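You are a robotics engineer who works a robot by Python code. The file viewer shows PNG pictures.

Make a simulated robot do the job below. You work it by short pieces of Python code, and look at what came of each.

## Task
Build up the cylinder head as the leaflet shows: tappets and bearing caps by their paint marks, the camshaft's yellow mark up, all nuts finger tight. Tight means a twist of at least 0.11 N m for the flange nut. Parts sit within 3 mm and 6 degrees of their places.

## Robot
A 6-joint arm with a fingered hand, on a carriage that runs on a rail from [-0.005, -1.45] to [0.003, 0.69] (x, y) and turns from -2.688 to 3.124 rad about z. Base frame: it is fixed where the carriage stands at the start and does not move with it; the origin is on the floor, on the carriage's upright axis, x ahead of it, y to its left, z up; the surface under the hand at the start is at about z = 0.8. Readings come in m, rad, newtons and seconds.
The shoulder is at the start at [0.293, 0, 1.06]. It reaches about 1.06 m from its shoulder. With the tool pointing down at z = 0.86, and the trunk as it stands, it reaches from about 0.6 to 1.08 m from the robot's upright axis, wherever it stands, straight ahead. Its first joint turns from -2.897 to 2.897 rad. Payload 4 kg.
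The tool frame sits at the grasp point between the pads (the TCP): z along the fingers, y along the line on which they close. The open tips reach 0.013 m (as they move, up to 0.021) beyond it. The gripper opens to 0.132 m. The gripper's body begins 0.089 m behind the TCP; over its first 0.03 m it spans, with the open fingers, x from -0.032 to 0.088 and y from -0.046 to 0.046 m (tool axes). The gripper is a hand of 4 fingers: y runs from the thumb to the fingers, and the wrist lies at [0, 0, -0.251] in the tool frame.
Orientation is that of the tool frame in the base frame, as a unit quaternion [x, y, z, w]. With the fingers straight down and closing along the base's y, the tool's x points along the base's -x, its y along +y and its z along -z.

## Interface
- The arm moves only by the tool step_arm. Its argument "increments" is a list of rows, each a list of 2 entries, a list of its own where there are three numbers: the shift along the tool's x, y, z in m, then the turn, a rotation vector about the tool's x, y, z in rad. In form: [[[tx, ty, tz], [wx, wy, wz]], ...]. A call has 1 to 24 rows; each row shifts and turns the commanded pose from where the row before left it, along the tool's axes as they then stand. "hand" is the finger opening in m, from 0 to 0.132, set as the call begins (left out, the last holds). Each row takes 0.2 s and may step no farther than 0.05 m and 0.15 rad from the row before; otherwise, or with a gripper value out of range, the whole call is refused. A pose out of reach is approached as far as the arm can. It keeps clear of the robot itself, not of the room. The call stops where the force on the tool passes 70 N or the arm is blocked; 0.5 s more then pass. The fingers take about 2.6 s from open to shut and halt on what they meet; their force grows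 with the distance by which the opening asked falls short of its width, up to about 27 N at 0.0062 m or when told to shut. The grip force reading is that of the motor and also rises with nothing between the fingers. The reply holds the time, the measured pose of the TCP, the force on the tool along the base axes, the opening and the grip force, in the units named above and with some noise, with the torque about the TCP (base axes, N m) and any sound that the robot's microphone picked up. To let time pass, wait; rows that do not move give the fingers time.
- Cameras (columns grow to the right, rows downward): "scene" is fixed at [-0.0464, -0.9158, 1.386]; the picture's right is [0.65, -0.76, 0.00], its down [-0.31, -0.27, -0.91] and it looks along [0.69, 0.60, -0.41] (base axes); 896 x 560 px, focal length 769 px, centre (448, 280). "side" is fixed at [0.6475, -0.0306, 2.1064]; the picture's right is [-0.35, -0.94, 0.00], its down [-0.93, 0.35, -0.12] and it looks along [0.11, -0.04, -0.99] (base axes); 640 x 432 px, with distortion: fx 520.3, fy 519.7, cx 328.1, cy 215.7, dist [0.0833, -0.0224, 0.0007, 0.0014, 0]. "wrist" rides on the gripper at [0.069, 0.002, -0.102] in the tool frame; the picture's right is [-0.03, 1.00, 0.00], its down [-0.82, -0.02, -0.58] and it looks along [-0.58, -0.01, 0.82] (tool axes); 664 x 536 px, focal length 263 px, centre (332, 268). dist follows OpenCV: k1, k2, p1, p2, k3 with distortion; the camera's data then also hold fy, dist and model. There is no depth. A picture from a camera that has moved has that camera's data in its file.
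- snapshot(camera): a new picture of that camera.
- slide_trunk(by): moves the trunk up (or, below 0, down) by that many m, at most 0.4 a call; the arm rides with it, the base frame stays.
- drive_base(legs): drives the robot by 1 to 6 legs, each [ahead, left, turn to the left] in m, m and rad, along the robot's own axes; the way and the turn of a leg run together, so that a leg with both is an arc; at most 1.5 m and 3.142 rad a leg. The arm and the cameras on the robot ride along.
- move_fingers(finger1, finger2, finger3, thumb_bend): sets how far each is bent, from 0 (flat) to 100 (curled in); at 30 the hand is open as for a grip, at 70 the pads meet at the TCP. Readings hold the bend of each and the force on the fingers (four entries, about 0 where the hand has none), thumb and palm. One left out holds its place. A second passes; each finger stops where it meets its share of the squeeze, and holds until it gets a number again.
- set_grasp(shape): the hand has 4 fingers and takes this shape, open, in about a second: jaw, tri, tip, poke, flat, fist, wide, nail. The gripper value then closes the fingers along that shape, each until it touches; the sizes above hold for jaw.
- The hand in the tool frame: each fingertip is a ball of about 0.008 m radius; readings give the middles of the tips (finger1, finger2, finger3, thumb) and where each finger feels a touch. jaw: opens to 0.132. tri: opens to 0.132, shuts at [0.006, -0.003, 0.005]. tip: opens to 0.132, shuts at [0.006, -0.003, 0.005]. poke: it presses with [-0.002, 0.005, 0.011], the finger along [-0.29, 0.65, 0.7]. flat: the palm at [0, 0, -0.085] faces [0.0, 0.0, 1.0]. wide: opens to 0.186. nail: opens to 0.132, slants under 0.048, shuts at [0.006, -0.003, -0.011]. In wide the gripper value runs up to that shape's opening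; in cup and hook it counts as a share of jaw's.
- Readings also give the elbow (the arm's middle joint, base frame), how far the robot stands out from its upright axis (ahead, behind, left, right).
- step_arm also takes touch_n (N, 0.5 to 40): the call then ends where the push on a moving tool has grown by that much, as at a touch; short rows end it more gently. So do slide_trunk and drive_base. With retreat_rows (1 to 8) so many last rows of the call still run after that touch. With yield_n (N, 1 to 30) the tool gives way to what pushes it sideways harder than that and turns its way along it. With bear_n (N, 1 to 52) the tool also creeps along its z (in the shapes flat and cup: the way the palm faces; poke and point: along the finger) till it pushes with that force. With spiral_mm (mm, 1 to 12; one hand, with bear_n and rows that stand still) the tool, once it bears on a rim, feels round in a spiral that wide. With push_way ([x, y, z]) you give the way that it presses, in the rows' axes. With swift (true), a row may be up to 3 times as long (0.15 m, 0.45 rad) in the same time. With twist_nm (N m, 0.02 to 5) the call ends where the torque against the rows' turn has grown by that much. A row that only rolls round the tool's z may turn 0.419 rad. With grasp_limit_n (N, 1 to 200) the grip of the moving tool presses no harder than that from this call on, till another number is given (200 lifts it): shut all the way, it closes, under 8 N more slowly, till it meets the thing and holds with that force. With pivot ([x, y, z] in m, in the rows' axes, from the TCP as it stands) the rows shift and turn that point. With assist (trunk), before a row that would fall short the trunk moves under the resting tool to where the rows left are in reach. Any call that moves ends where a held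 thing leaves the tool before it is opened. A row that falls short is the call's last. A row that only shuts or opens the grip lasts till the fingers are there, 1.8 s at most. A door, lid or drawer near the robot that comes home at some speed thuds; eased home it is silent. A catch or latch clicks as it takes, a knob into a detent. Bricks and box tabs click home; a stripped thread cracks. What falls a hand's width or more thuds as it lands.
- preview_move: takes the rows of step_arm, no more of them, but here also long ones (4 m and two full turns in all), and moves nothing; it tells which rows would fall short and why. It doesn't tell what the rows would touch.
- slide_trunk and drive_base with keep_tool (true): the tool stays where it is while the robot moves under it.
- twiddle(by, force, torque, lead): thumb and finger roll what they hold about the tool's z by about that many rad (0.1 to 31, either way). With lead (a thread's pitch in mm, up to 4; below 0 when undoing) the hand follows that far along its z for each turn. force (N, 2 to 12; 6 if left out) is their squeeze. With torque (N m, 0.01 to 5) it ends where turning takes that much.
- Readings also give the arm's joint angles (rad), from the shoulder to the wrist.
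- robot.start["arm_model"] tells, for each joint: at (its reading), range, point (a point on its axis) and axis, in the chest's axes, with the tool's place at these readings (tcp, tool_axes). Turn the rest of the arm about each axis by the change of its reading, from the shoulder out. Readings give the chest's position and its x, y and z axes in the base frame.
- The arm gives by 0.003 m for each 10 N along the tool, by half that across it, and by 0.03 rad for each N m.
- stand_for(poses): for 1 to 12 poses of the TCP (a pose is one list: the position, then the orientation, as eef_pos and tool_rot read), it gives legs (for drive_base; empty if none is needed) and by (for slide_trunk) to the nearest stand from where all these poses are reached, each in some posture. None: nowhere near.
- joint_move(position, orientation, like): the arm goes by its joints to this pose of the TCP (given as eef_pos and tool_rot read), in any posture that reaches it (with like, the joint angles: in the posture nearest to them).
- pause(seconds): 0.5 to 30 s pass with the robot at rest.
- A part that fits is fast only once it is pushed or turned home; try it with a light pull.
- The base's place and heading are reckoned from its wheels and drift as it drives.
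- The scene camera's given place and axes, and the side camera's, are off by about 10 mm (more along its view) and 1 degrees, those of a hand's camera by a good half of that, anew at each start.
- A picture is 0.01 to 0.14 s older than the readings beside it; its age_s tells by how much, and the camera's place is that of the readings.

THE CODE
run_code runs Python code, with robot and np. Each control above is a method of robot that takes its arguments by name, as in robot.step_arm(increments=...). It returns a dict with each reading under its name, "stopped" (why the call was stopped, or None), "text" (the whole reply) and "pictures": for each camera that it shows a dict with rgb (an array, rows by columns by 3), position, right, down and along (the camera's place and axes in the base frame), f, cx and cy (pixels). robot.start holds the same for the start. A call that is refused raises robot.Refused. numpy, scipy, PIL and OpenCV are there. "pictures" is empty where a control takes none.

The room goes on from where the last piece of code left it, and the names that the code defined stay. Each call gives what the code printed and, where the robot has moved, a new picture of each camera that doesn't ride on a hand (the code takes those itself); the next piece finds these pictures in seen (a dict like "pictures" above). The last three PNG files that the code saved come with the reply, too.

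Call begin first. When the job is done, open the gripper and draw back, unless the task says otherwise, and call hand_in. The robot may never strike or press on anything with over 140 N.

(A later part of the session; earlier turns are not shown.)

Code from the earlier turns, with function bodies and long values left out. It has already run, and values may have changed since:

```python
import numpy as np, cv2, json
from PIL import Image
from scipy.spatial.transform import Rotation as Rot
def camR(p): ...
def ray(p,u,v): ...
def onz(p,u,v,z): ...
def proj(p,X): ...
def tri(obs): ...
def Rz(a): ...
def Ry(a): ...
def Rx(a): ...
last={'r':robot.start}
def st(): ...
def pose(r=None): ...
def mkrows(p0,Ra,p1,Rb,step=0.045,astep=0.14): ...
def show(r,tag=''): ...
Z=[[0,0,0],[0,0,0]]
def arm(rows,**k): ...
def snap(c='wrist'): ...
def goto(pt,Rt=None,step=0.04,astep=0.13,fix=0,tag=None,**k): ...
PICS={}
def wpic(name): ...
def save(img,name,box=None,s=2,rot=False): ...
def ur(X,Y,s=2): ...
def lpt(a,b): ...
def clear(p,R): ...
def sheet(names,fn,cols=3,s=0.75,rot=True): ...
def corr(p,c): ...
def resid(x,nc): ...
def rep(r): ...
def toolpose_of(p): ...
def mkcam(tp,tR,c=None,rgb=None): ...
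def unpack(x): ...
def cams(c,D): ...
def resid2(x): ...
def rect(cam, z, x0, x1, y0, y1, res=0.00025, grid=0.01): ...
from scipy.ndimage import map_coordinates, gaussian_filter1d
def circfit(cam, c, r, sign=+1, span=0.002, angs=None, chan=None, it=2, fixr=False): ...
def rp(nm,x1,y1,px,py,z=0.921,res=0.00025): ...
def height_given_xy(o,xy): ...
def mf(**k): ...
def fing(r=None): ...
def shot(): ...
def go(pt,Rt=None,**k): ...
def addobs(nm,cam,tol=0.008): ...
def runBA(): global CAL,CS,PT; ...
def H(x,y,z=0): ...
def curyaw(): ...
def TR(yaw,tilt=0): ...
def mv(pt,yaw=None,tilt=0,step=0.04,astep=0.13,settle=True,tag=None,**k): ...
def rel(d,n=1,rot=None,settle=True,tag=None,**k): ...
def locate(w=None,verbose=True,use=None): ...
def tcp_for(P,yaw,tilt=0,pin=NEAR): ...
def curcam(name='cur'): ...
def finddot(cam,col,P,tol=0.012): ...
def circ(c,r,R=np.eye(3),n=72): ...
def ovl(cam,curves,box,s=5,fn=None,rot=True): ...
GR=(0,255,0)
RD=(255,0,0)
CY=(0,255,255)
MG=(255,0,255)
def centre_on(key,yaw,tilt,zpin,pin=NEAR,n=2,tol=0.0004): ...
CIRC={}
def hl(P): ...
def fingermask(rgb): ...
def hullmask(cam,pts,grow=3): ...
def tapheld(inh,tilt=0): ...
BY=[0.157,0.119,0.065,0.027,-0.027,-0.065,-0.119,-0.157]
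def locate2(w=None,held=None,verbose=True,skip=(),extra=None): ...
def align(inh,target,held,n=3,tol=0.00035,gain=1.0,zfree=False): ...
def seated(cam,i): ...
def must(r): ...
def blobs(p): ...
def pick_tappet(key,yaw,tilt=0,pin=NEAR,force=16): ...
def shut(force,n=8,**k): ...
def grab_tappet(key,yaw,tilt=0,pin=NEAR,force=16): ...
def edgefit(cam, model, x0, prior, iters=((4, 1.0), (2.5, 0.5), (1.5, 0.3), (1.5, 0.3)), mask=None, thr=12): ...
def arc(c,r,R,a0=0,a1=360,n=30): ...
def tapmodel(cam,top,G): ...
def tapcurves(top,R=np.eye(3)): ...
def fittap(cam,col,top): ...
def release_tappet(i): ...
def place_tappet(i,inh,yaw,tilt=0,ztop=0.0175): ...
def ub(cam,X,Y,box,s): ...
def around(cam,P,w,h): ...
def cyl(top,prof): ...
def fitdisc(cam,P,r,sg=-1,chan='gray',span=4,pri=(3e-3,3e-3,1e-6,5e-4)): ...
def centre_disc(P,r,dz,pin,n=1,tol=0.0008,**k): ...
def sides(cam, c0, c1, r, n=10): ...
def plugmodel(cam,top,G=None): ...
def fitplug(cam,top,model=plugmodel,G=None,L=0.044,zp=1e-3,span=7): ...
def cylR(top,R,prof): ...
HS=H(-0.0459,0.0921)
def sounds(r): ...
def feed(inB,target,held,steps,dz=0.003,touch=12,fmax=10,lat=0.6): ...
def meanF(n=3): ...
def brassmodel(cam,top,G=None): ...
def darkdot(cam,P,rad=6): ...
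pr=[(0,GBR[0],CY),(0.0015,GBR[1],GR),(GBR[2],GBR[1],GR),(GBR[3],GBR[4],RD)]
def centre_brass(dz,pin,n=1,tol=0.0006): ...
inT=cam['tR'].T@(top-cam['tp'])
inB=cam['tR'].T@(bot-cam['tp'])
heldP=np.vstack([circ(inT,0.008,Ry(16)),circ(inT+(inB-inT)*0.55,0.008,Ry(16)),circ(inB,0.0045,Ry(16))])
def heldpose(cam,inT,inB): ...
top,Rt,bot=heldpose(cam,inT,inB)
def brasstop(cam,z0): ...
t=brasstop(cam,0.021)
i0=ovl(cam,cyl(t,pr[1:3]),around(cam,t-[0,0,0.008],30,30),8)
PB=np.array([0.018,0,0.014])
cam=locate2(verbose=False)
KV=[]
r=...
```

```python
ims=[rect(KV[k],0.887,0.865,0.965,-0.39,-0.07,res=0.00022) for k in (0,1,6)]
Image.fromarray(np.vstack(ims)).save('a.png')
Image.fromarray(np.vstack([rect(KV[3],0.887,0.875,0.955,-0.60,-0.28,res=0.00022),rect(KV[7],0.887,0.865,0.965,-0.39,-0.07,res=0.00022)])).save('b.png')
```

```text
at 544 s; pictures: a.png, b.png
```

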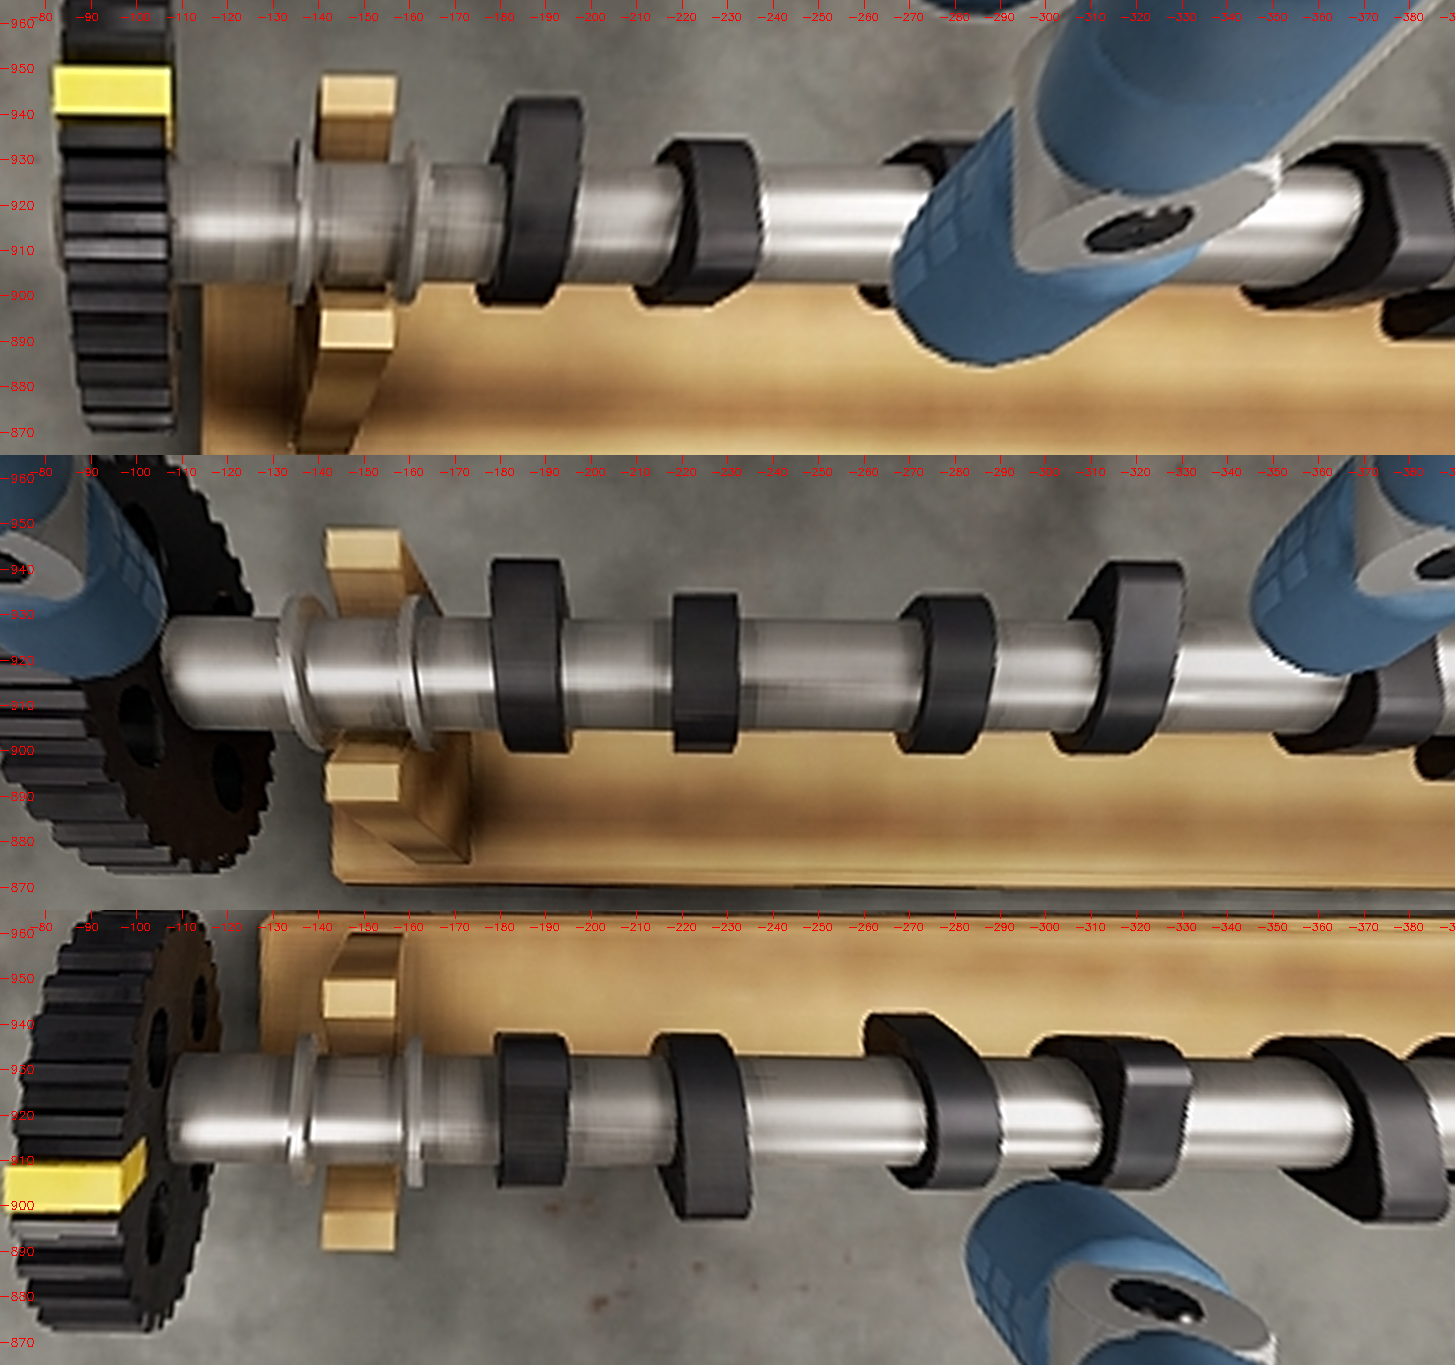

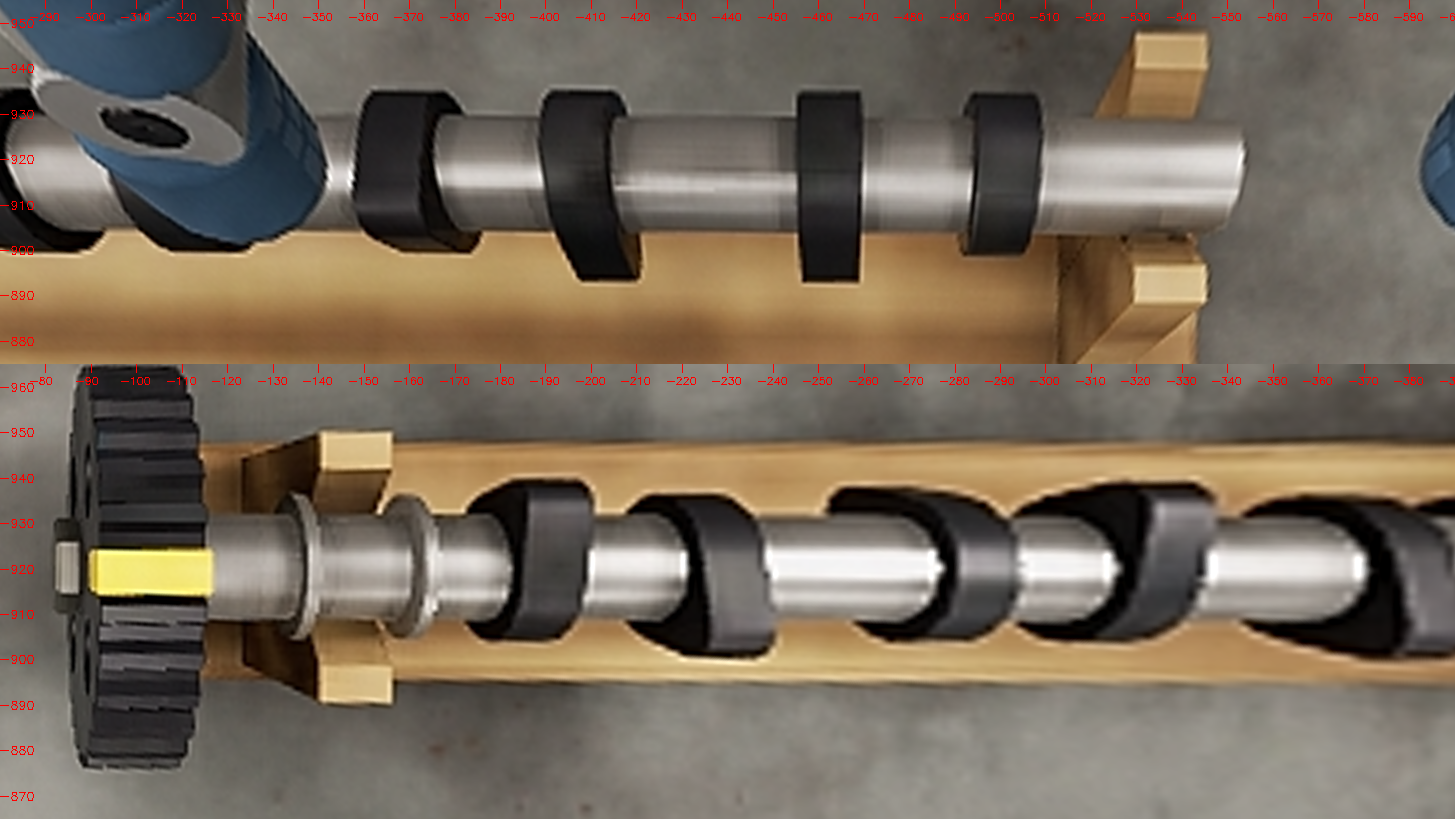

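```python
BARE=[(0.167,0.180),(0.129,0.147),(0.075,0.109),(0.037,0.055),(-0.017,0.017),(-0.055,-0.037),(-0.109,-0.075),(-0.147,-0.129),(-0.185,-0.167),(0.212,0.232)]
def camframe(O,R,x): return O+x[:3],Rot.from_rotvec([x[3],0,x[4]]).as_matrix()@R
def shaftmodel(cam,O,R,rs=0.0118,hw=0.007,dmax=0.30):
    g=cam['rgb'].astype(float); gray=g.mean(2); a0=R[:,1]; s0=(cam['position']-O)@a0
    def model(x):
        o,Rr=camframe(O,R,x); a=Rr[:,1]; M=[]; rs_,hw_=(rs,hw) if len(x)==5 else (x[5],x[6])
        for y0,y1 in BARE:
            if np.linalg.norm(O+a0*y0-cam['position'])<dmax: M+=[(*s,gray,0) for s in sides(cam,o+a*y0,o+a*y1,rs_,5)]
        v=cam['position']-O; ang=np.degrees(np.arctan2(v@R[:,0],v@R[:,2]))
        for y in BY:
            for sg in (1,-1):
                yy=y+sg*hw
                if (s0-yy)*sg>0.002 and np.linalg.norm(O+a0*y-cam['position'])<dmax:
                    t=np.radians(ang+np.linspace(-55,55,9)); rad=np.sin(t)[:,None]*Rr[:,0]+np.cos(t)[:,None]*Rr[:,2]; tan=np.cos(t)[:,None]*Rr[:,0]-np.sin(t)[:,None]*Rr[:,2]
                    M.append((o+a*(y+sg*hw_)+rs_*rad,np.tile(a*sg,(9,1)),tan,gray,1))
        return M
    return model
O0=np.array([0.9193,-0.344,0.8815]); RR=[]
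def multifit(cams_,O,R):
    X=[];Wt=[]
    for cam in cams_:
        x,q=edgefit(cam,shaftmodel(cam,O,R),[0,0,0,0,0,0.0118,0.007],[2e-3,2e-3,1e-3,0.003,0.01,3e-4,2e-4],mask=fingermask(cam['rgb']),iters=((3,1.0),(2,0.5),(1.5,0.3)))
        print(np.round(x*1000,2),q)
multifit(KV,O0,np.eye(3))
def ymark(cam,P):
    hsv=cv2.cvtColor(cam['rgb'],cv2.COLOR_RGB2HSV).astype(int); C=cam['rgb'].max(2).astype(int)-cam['rgb'].min(2)
    m=((hsv[...,0]>23)&(hsv[...,0]<34)&(C>90)&(hsv[...,2]>200)).astype(np.uint8); n,lab,stt,ce=cv2.connectedComponentsWithStats(m); uv=proj(cam,P)[0]
    i=1+np.argmin(np.linalg.norm(ce[1:]-uv,axis=1)+1000*(stt[1:,4]<8)); return (cam,*(ce[i]+0.5))
YM=tri([ymark(KV[k],[0.92,-0.098,0.926]) for k in (0,6,7)]); print('mark',YM)
for cam in KV[5:7]:
    print('brass',hl(height_given_xy(darkdot(cam,HS+[0,0,0.016],2),HS[:2]))*1000)
Image.fromarray(np.hstack([ovl(c_,cyl(HS+[0,0,0.016],pr[1:3]),around(c_,HS+[0,0,0.008],18,18),12) for c_ in (locate2(w=dict(PICS['cur']),verbose=False),KV[6])])).save('a.png')
```

```text
[-1.16  0.59 -0.25  0.07 -3.01 11.92  7.01] (31, 32, 0.13)
[-0.57  0.11 -1.18  0.68 -3.42 11.91  7.1 ] (83, 89, 0.13)
[ 0.18 -0.53 -1.81  0.32 -4.55 11.97  7.04] (121, 128, 0.11)
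[ 0.89  0.52 -1.52 -0.82 -4.78 11.97  7.07] (74, 80, 0.12)
[-0.26  0.78 -1.79  1.92 -4.81 11.84  7.02] (73, 84, 0.16)
[-0.28  0.31 -1.42  0.37 -4.07 11.95  7.06] (98, 109, 0.13)
[-1.08  0.52 -1.84 -0.16 -5.01 11.85  7.01] (61, 66, 0.1)
[ 1.    0.71 -0.29 -0.02  0.25 11.93  7.01] (34, 40, 0.12)
mark [ 0.9199 -0.0976  0.9247]
brass [-46.8629  90.2291  14.4848]
brass [-45.8283  92.4643  18.2715]
at 544 s; pictures: a.png
```

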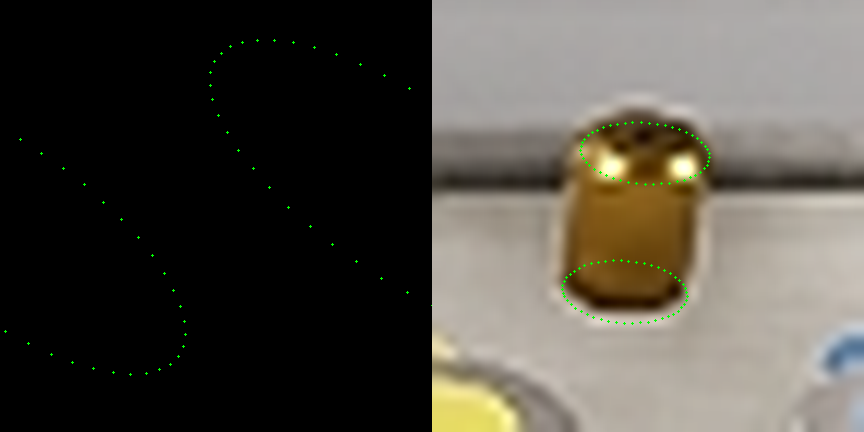

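```python
must(mv([0.68,-0.09,1.03],-180)); must(mv([0.66,-0.09,1.0],-180)); cam=locate2()
print('brass',hl(height_given_xy(darkdot(cam,HS+[0,0,0.016],3),HS[:2]))*1000)
i0=ovl(cam,cyl(HS+[0,0,0.016],pr[:3]),around(cam,HS+[0,0,0.008],20,20),12)
must(rel([0,0,0.03]))
SO=np.array([0.9191,-0.3437,0.8798]); SR=Rz(-0.26); YG=-270.26
GP=SO+SR@[0,0.0655,0]
must(mv(GP+[0,0,0.15],YG,hand=0.06)); must(mv(GP+[0,0,0.05],YG))
def fitshaft(cam,O,R,pri=(2e-3,2e-3,7e-4,0.003,0.003),verbose=True):
    x,q=edgefit(cam,shaftmodel(cam,O,R,0.01195),np.zeros(5),list(pri),mask=fingermask(cam['rgb']),iters=((4,1.5),(2.5,0.8),(2,0.5),(1.5,0.3)))
    if verbose: print(' shaft',np.round(x*1000,2),q)
    return camframe(O,R,x)
def centre_shaft(dz,n=1,tol=0.0006):
    for i in range(n+1):
        cam=curcam(); o,R=fitshaft(cam,SO,SR); e=o+R@[0,0.0655,0]+[0,0,dz]-cam['tp']
        ey=np.arctan2(*(np.array([np.cross(-cam['tR'][:,0],R[:,1])[2],-cam['tR'][:,0]@R[:,1]]))); print(' err',np.round(e*1000,2),'yaw',round(np.degrees(ey),2))
        if (np.linalg.norm(e)<tol and abs(ey)<0.004) or i==n: break
        rel(e*0.9,rot=[0,0,ey])
    return cam,o,R
cam,o,R=centre_shaft(0.045)
def shaftcurves(o,R):
    Rc=R@Rx(-90); out=[(np.array([o+R@[sx*0.012,y,0] for y in np.arange(-0.207,0.236,0.003)]),GR) for sx in(1,-1)]
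    for y in BY: out+=[(circ(o+R@[0,y+s*0.007,0],0.012,Rc,40),RD) for s in (-1,)]
    for y in (0.1825,0.2075): out.append((circ(o+R@[0,y,0],0.0155,Rc,40),CY))
    out.append((np.array([o+R@[sx*0.004,y,0.045] for y in np.arange(0.236,0.258,0.002) for sx in (1,-1)]),MG))
    return out
i1=ovl(cam,shaftcurves(o,R),(230,100,440,420),3)
Image.fromarray(i0).save('a.png'); Image.fromarray(i1).save('b.png')
```

```text
loc2 n 210 of 278 med 0.25 d [ 0.3677 -0.7436 -1.2029 -0.4828  0.0271  0.4799] tp [ 0.6606 -0.0883  1.001 ]
brass [-45.9018  92.0019  16.3596]
 shaft [ 0.06  0.09 -0.53 -0.67  0.28] (67, 74, 0.12)
 err [-1.83 -0.   -5.99] yaw 0.03
 shaft [ 0.38  0.48 -0.13  0.73  1.27] (66, 77, 0.14)
 err [-0.58  0.1  -0.83] yaw -0.0
at 553 s; pictures: scene, side, a.png, b.png
```

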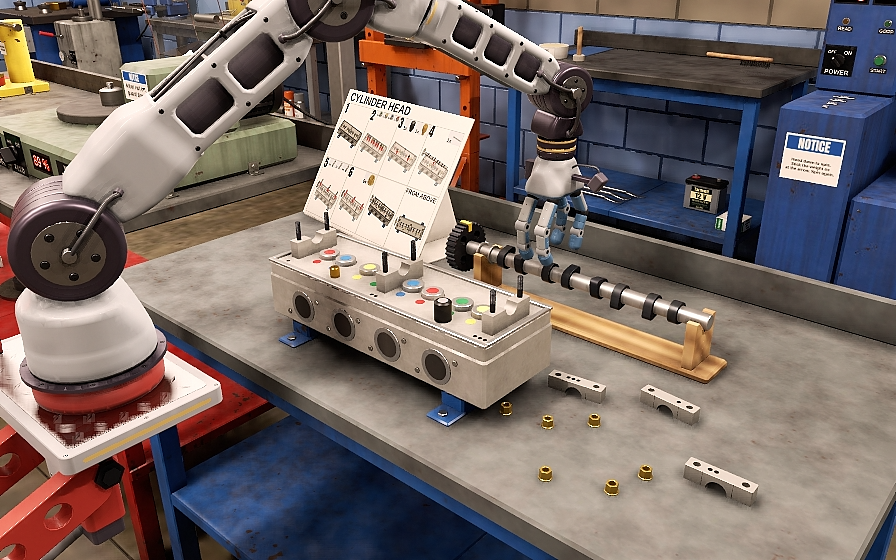

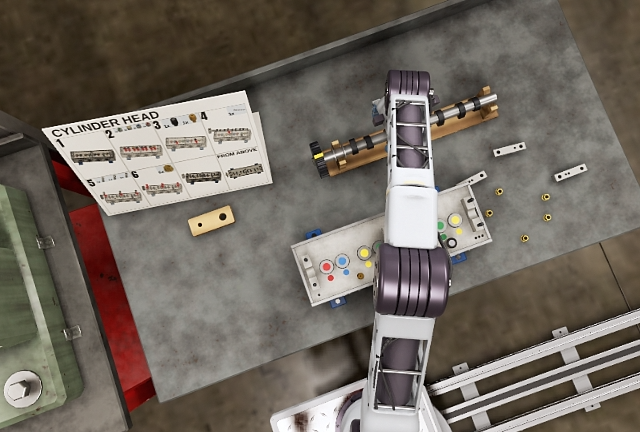

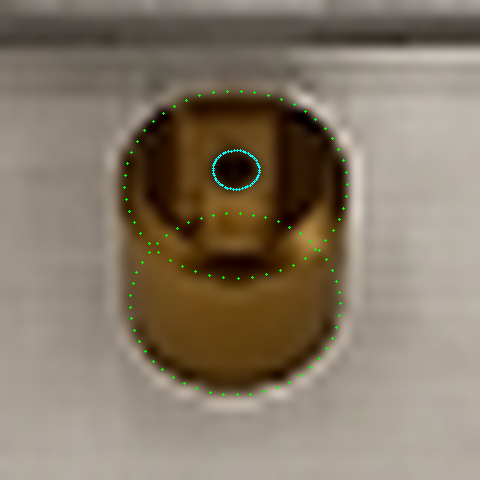

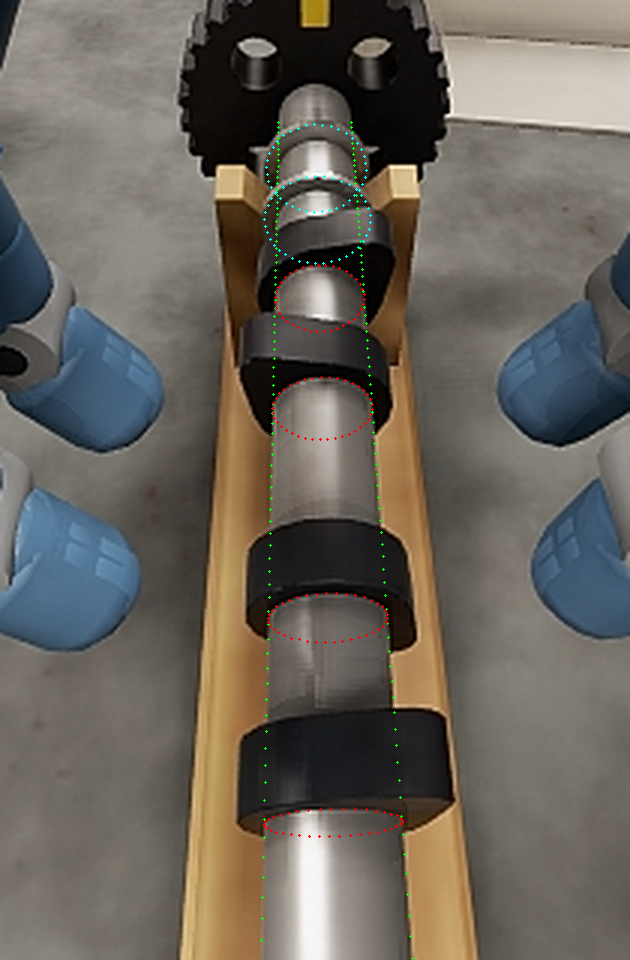

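```python
must(rel([0,0,-0.025],n=3,touch_n=4)); centre_shaft(0.015,n=1)
must(rel([0,0,-0.016],n=3,touch_n=4)); cam0,o0,R0s=centre_shaft(-0.001,n=2)
F0=meanF(5); T0=np.array(last['r']['torque'])
arm([Z],hand=0.034); shut(200); fing(); print(last['r'].get('touch'),meanF(4),last['r']['torque'])
cam=curcam(); o,R=fitshaft(cam,o0,R0s); i0=ovl(cam,shaftcurves(o,R),(230,130,440,450),3)
for i in range(4):
    r=rel([0,0,0.003],settle=False); F=meanF(4); print(pose()[0],F,last['r']['torque'],last['r']['finger forces'])
cam=curcam(); o1,R1=fitshaft(cam,cam['tp']+cam['tR']@cam0['tR'].T@(o-cam0['tp']),R,pri=(2e-3,2e-3,2e-3,0.03,0.02)); i1=ovl(cam,shaftcurves(o1,R1),(230,130,440,450),3)
Image.fromarray(np.hstack([i0,i1])).save('a.png'); fing()
```

```text
shaft [-0.3   0.21 -0.01  1.11  1.24] (66, 71, 0.11)
 err [-0.12  1.33 -4.58] yaw 0.01
 shaft [-0.45  0.94 -1.19 -0.15 -0.41] (66, 70, 0.12)
 err [-0.27 -0.17 -0.16] yaw 0.01
 shaft [ 0.03  0.78 -0.55  0.25  1.4 ] (63, 71, 0.12)
 err [-1.11 -0.51 -1.42] yaw 0.02
 shaft [ 0.36  0.02 -0.54  0.11  0.48] (60, 66, 0.14)
 err [0.49 0.07 0.15] yaw -0.01
 w 0.0007 g 26.7 jaw bend [73.0, 72.0, 71.0, 69.0] tips [[18.0, 0.7, 2.8], [-17.9, 3.4, 3.9], [-17.9, -4.9, 5.0], [17.7, -8.4, 3.3]] ff [0.0, 0.0, 0.0, 0.0, 0.2, 0.0]
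None [-0.5   0.12 -8.45] [0.01, 0.01, 0.04]
 shaft [-1.24  1.01  0.72  1.85 -0.01] (10, 25, 0.59)
[ 0.9204 -0.2792  0.8763] [-0.52  0.11 -9.22] [-0.08, 0.0, 0.02] [0.0, 0.1, 0.1, 0.1, 0.2, 0.0]
[ 0.9192 -0.2776  0.879 ] [-0.13  0.19 -9.99] [-0.14, 0.02, 0.05] [0.0, 0.0, 0.0, 0.0, 0.3, 0.0]
[ 0.9194 -0.2767  0.8855] [  0.06   0.02 -16.32] [-0.34, -0.05, 0.02] [0.0, 0.0, 0.0, 0.1, 0.2, 0.1]
[ 0.9193 -0.2772  0.8894] [  0.31  -0.15 -16.79] [-0.32, 0.01, 0.02] [0.0, 0.1, 0.0, 0.0, 0.2, 0.0]
 shaft [-0.35 -0.2   0.67 15.17 -2.74] (9, 17, 0.28)
 w 0.0006 g 27.2 jaw bend [73.0, 72.0, 71.0, 69.0] tips [[18.0, 0.7, 2.8], [-17.8, 2.5, 5.6], [-17.9, -4.9, 5.0], [17.7, -8.4, 3.3]] ff [0.0, 0.1, 0.0, 0.0, 0.2, 0.0]
at 573 s; pictures: scene, side, a.png
```

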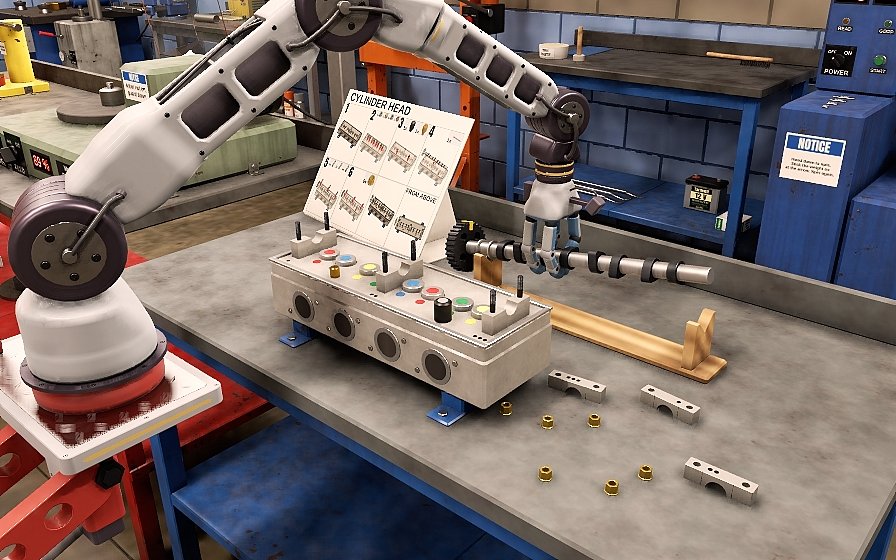

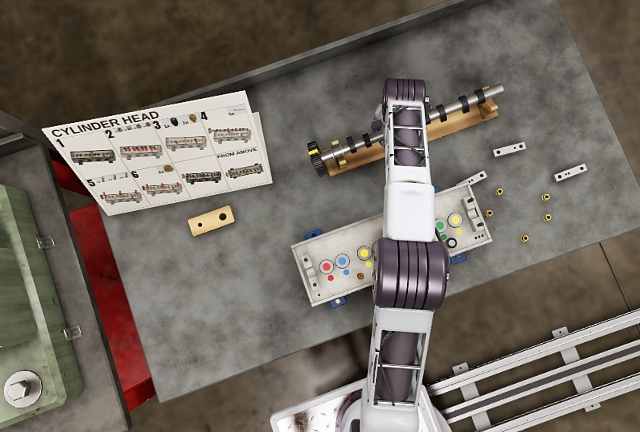

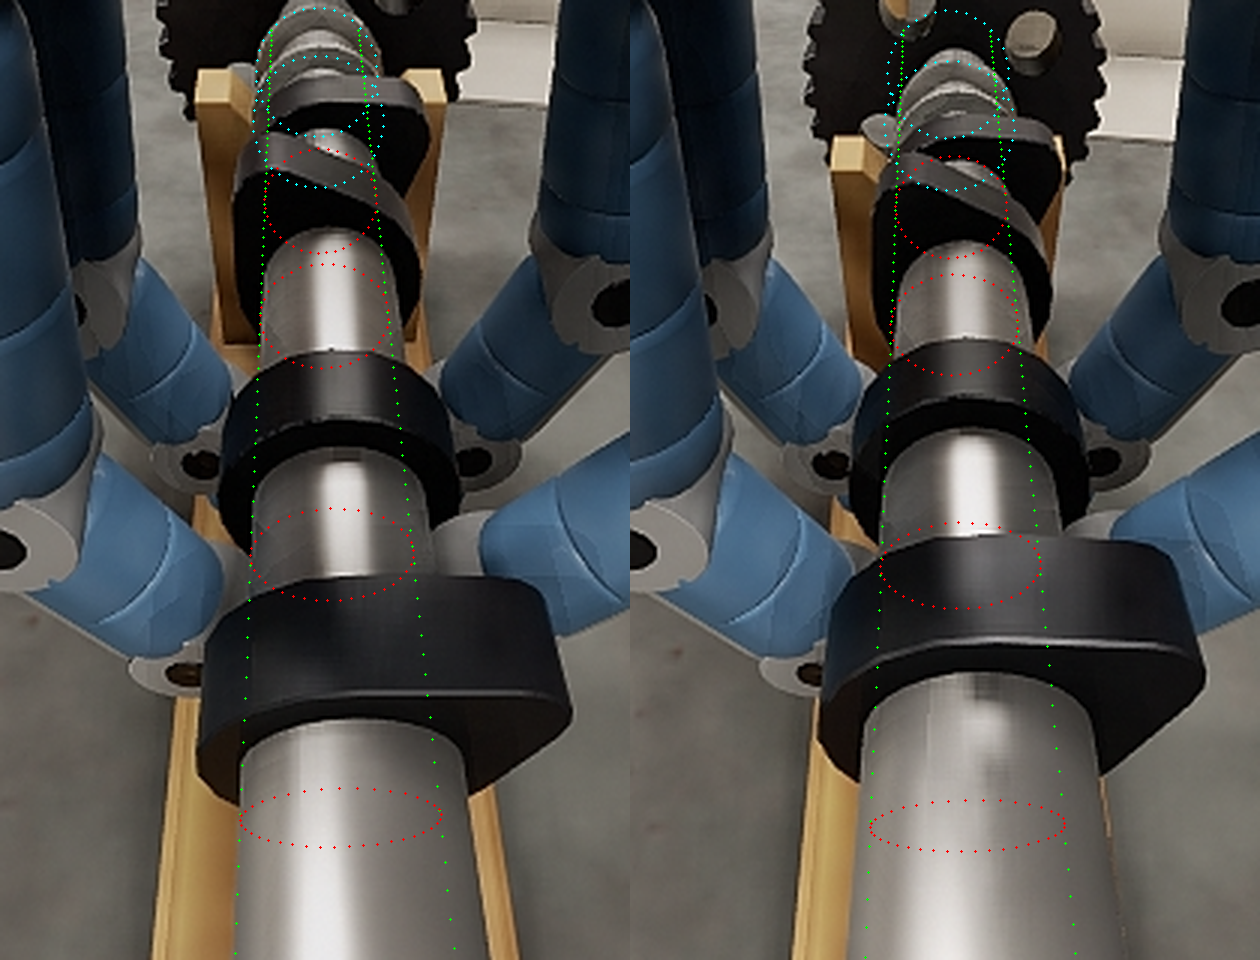

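```python
sc=snap('scene'); i0=ovl(sc,[],(435,200,735,350),4,rot=False)
for i in range(14):
    r=rel([0,0,-0.003],settle=False,touch_n=10); F=meanF(3); print(pose()[0],F,last['r']['torque'],sounds(r))
    if F[2]>-1.0: break
sc=snap('scene'); i1=ovl(sc,[],(435,200,735,350),4,rot=False)
Image.fromarray(np.vstack([i0,i1])).save('a.png')
```

```text
[ 0.9199 -0.2765  0.8876] [ -0.3    0.13 -16.63] [-0.31, -0.01, -0.03] []
[ 0.9197 -0.2785  0.8839] [ -0.42   0.24 -16.13] [-0.25, -0.02, 0.03] []
[ 0.9201 -0.277   0.8813] [ -0.32  -0.03 -16.04] [-0.17, -0.01, 0.02] []
[ 0.9189 -0.2777  0.8781] [ -0.42   0.26 -15.05] [-0.1, -0.01, 0.04] []
[ 0.9185 -0.2767  0.8751] [ -0.52  -0.35 -14.36] [-0.03, 0.01, 0.04] []
[ 0.9194 -0.2785  0.872 ] [ -0.02  -1.58 -13.42] [0.08, 0.01, 0.01] []
[ 0.9181 -0.2774  0.8676] [ -0.01  -3.3  -13.1 ] [0.2, 0.01, 0.03] []
[ 0.9186 -0.2782  0.8661] [  0.24  -2.81 -12.91] [0.18, 0.0, 0.03] []
[ 0.9173 -0.2775  0.8636] [  0.39  -2.81 -12.86] [0.24, 0.01, 0.03] []
[ 0.9201 -0.2781  0.8628] [-0.27 -2.48 -9.6 ] [0.2, -0.01, 0.0] []
[ 0.9197 -0.2779  0.8613] [ 0.56 -2.01 -4.15] [0.11, -0.02, 0.0] []
[ 0.9194 -0.2783  0.8602] [ 0.26 -0.06 -0.41] [-0.04, 0.01, 0.01] []
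at 588 s; pictures: scene, side, a.png
```

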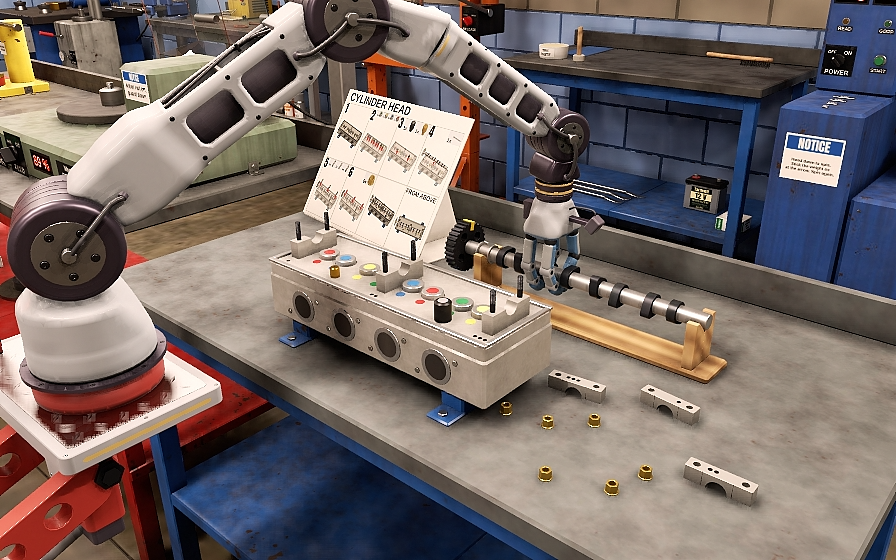

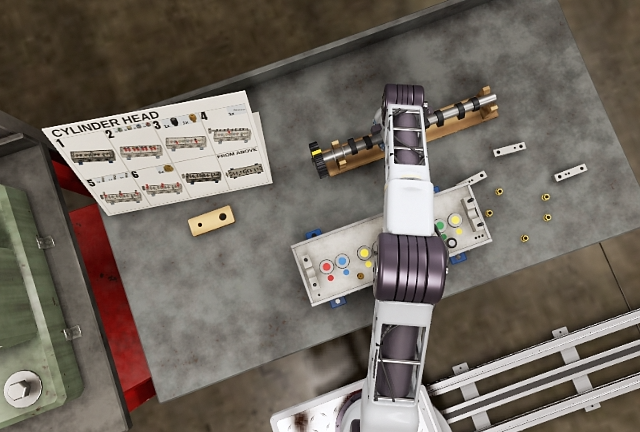

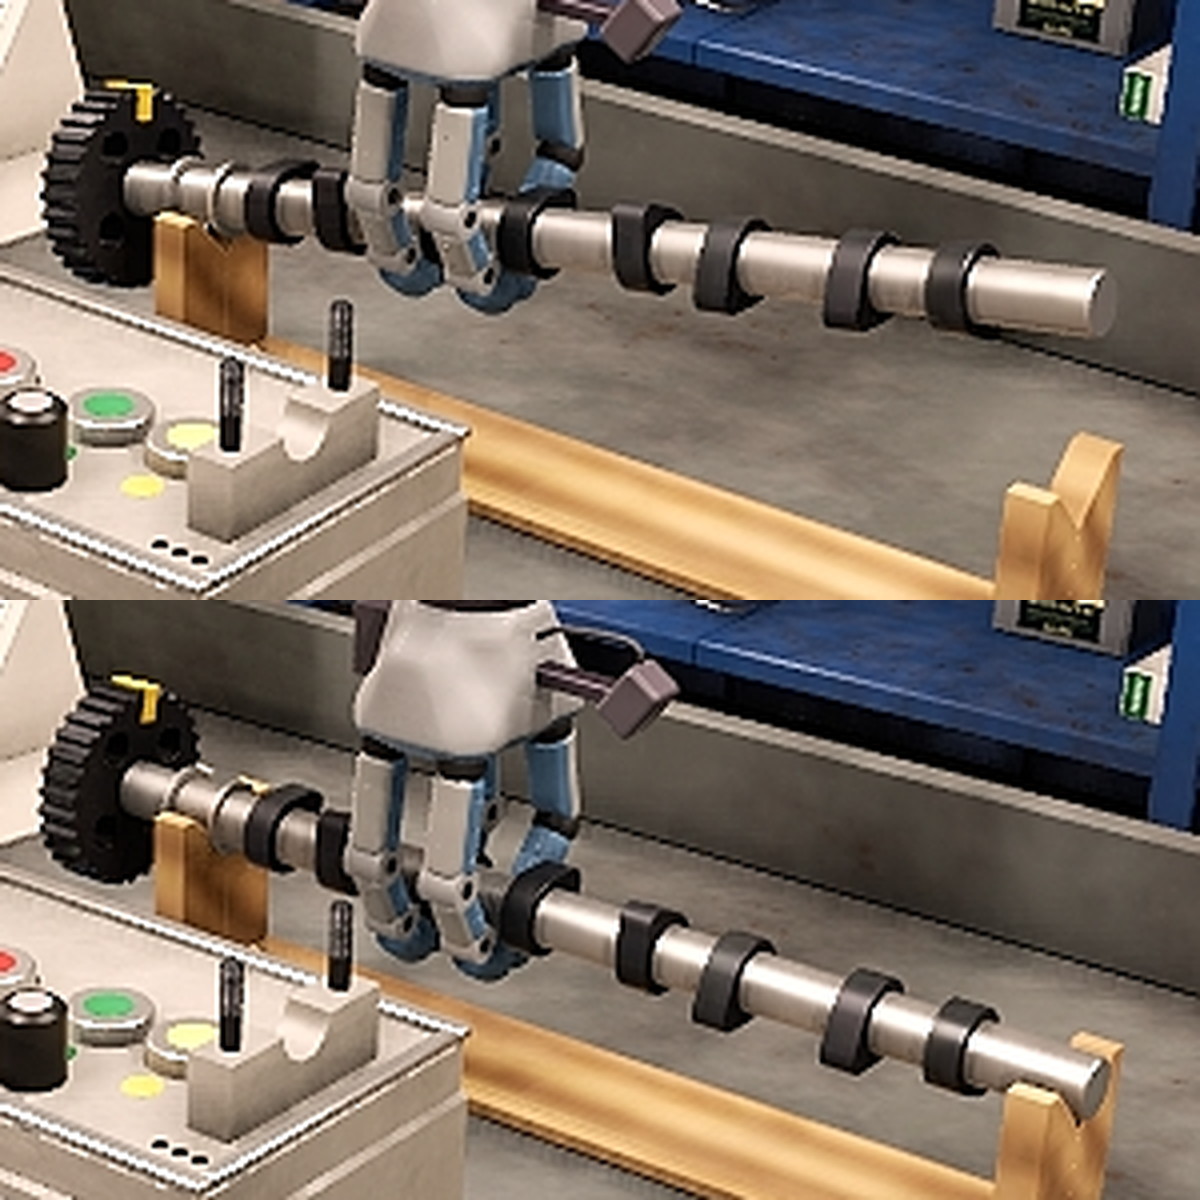

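```python
rel([0,0,-0.003]); arm([Z,Z],hand=0.02); print(meanF()); arm([Z,Z],hand=0.056); print(meanF()); must(rel([0,0,0.06],n=6,touch_n=4))
cam=curcam(); o,R=fitshaft(cam,SO+[0,0.002,0],SR,pri=(2e-3,4e-3,5e-4,0.002,0.002)); print(o)
def markroll(cam,o,R,r0=0):
    # centre of the yellow stripe on the gear's inner face, as an angle about the shaft
    hsv=cv2.cvtColor(cam['rgb'],cv2.COLOR_RGB2HSV).astype(int); C=cam['rgb'].max(2).astype(float)-cam['rgb'].min(2)
    Y=C*((hsv[...,0]>20)&(hsv[...,0]<34)); out=[]
    for rad in (0.033,0.037,0.041):
        t=np.radians(r0+np.arange(-35,35.1,0.25)); P=o+R[:,1]*0.2355+rad*(np.sin(t)[:,None]*R[:,0]+np.cos(t)[:,None]*R[:,2]); uv=proj(cam,P)-0.5
        v=map_coordinates(Y,[uv[:,1],uv[:,0]],order=1); w=np.clip(v-0.5*v.max(),0,None); out.append((round(np.degrees((w*t).sum()/max(w.sum(),1e-9)),1),int(v.max())))
    return out
print(markroll(cam,o,R)); ovl(cam,shaftcurves(o,R),(230,130,440,450),3,'a.png'); None
```

```text
t 588.9 p [ 0.9194 -0.2767  0.8573] rpy [-0.24 -0.24 89.84] F [0.1, 0.6, 0.3] T [0.03, 0.01, -0.02] w 0.0004 g 27.2 stop stopped in row 2: the held thing left the tool; the commanded pose is now the measured one
[-0.07  0.14 -0.1 ]
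[-0.16  0.14  0.26]
 shaft [-0.23  0.1   0.15  0.05  0.46] (66, 74, 0.13)
[ 0.9189 -0.3416  0.88  ]
[(np.float64(12.4), 141), (np.float64(12.8), 145), (np.float64(12.7), 149)]
at 596 s; pictures: scene, side, a.png
```

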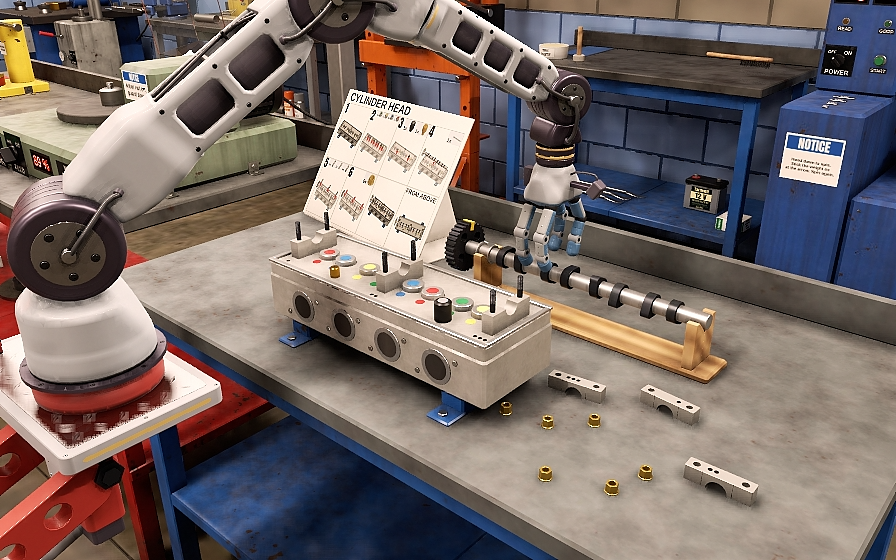

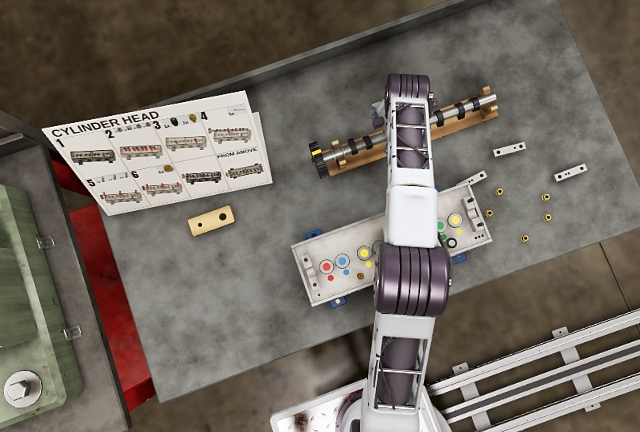

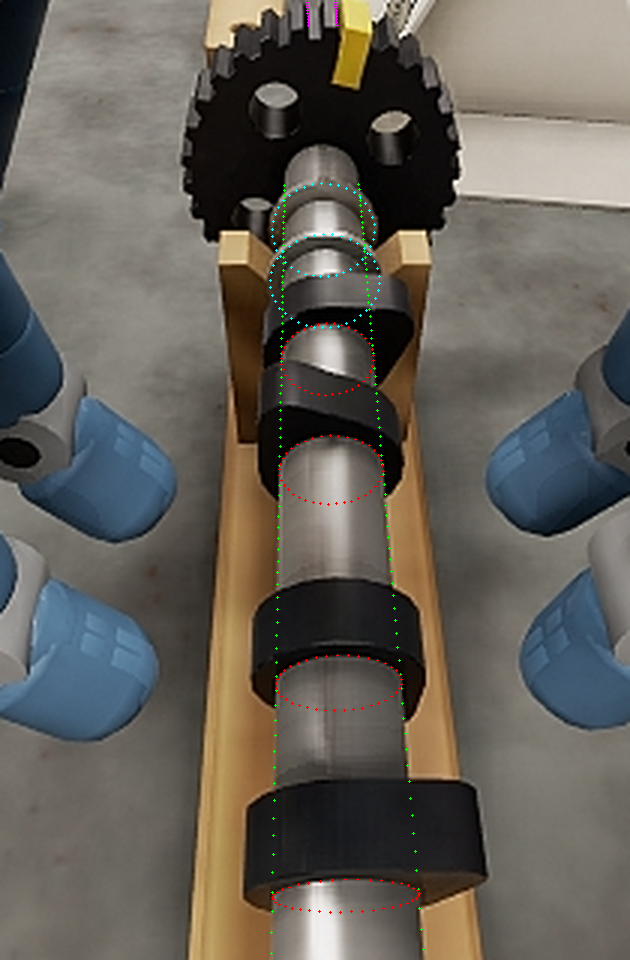

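```python
SO=o.copy(); ROLL=12.6
def shaft_tool(o,R,s,roll,dz):
    Rr=R@Ry(roll); return o+Rr@[0,s,dz],Rr@TR(-270)
def centre_shaft(s,roll,dz,n=1,tol=0.0006):
    for i in range(n+1):
        cam=curcam(); o,R=fitshaft(cam,SO,SR,verbose=False); pt,Rt=shaft_tool(o,R,s,roll,dz); e=pt-cam['tp']; er=Rot.from_matrix(Rt@cam['tR'].T).as_rotvec()
        print(' err',np.round(e*1000,2),np.round(np.degrees(er),2))
        if (np.linalg.norm(e)<tol and np.linalg.norm(er)<0.006) or i==n: break
        rel(e*0.9,rot=er*(np.linalg.norm(er)>0.004))
    return cam,o,R
SG=0.066
pt,Rt=shaft_tool(SO,SR,SG,ROLL,0.045); p,R=pose(); print(robot.preview_move(increments=mkrows(p,R,pt,Rt))['text'][:200])
must(go(pt,Rt)); centre_shaft(SG,ROLL,0.04)
pt,Rt=shaft_tool(SO,SR,SG,ROLL,0.012); must(go(pt,Rt,step=0.01,touch_n=4)); centre_shaft(SG,ROLL,0.01)
cam0,o0,R0s=centre_shaft(SG,ROLL,0.003,n=3)
for wd in (0.030,0.024,0.020,0.016):
    arm([Z,Z],hand=wd); F=meanF(4); fing(); print('  ',wd,F,last['r']['torque'],last['r'].get('touch'))
cam=curcam(); o,R=fitshaft(cam,o0,R0s,pri=(2e-3,2e-3,2e-3,0.01,0.005)); print(markroll(cam,o,R)); ovl(cam,shaftcurves(o,R),(230,130,440,450),3,'a.png'); None
```

```text
every row is in reach
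fingertips at the last pose, as now bent (base frame): [[0.895, -0.295, 0.927], [0.895, -0.259, 0.927], [0.965, -0.259, 0.911], [0.965, -0.295, 0.911]]
 err [-3.67  1.39 -4.79] [0.02 0.47 0.02]
 err [ 0.2  -0.1  -0.77] [ 0.08 -0.21 -0.  ]
 err [ 0.23  0.72 -1.6 ] [-0.02 -0.25  0.02]
 err [-0.8  -0.02 -0.47] [-0.37  0.1   0.05]
 err [-2.32 -0.01 -7.32] [-0.36  0.1   0.04]
 err [ 0.25  0.64 -0.42] [0.33 0.08 0.07]
 err [ 0.13  0.3  -0.52] [0.37 0.13 0.06]
 err [-0.69 -0.64  0.38] [-0.37  0.11 -0.04]
 w 0.0302 g 0.0 jaw bend [61.0, 61.0, 61.0, 61.0] tips [[17.5, 22.5, 5.1], [-18.1, 23.2, 4.4], [-18.0, -22.8, 4.7], [17.4, -22.6, 4.9]] ff [0.1, 0.1, 0.0, 0.1, 0.0, 0.0]
   0.03 [0.17 0.1  0.02] [-0.02, 0.01, 0.0] None
 w 0.0229 g 0.1 jaw bend [62.0, 62.0, 63.0, 63.0] tips [[18.3, 19.5, 6.3], [-18.1, 20.3, 5.5], [-17.6, -20.8, 5.7], [17.9, -19.9, 5.3]] ff [0.1, 0.1, 0.0, 0.0, 0.0, 0.1]
   0.024 [0.25 0.01 0.27] [-0.01, -0.03, 0.01] None
 w 0.0219 g 7.9 jaw bend [64.0, 64.0, 65.0, 63.0] tips [[17.4, 18.0, 4.2], [-17.7, 17.5, 5.2], [-17.4, -18.2, 4.9], [18.1, -16.8, 6.0]] ff [6.4, 6.4, 6.1, 0.0, 6.5, 0.1]
   0.02 [-0.95 -0.21  0.12] [0.02, 0.01, 0.0] [[0.0182, 0.012, 0.0038], [-0.0186, 0.0121, 0.0032], [-0.018, -0.0121, 0.0039], [0.0177, -0.0115, 0.0035]]
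 w 0.0214 g 23.7 jaw bend [65.0, 65.0, 65.0, 64.0] tips [[17.3, 17.5, 4.1], [-18.8, 16.7, 3.6], [-18.4, -15.5, 4.2], [17.9, -16.5, 4.1]] ff [19.8, 20.1, 19.7, 0.1, 20.7, 0.0]
   0.016 [-2.65 -1.59 -4.03] [0.04, 0.0, 0.01] [[0.0177, 0.0124, 0.0028], [-0.0179, 0.0115, 0.0031], [-0.0175, -0.0124, 0.0034], [0.018, -0.0121, 0.003]]
 shaft [ 0.27 -0.    0.28 -0.55  1.36] (49, 64, 0.17)
[(np.float64(12.3), 137), (np.float64(0.0), 0), (np.float64(0.0), 0)]
at 611 s; pictures: scene, side, a.png
```

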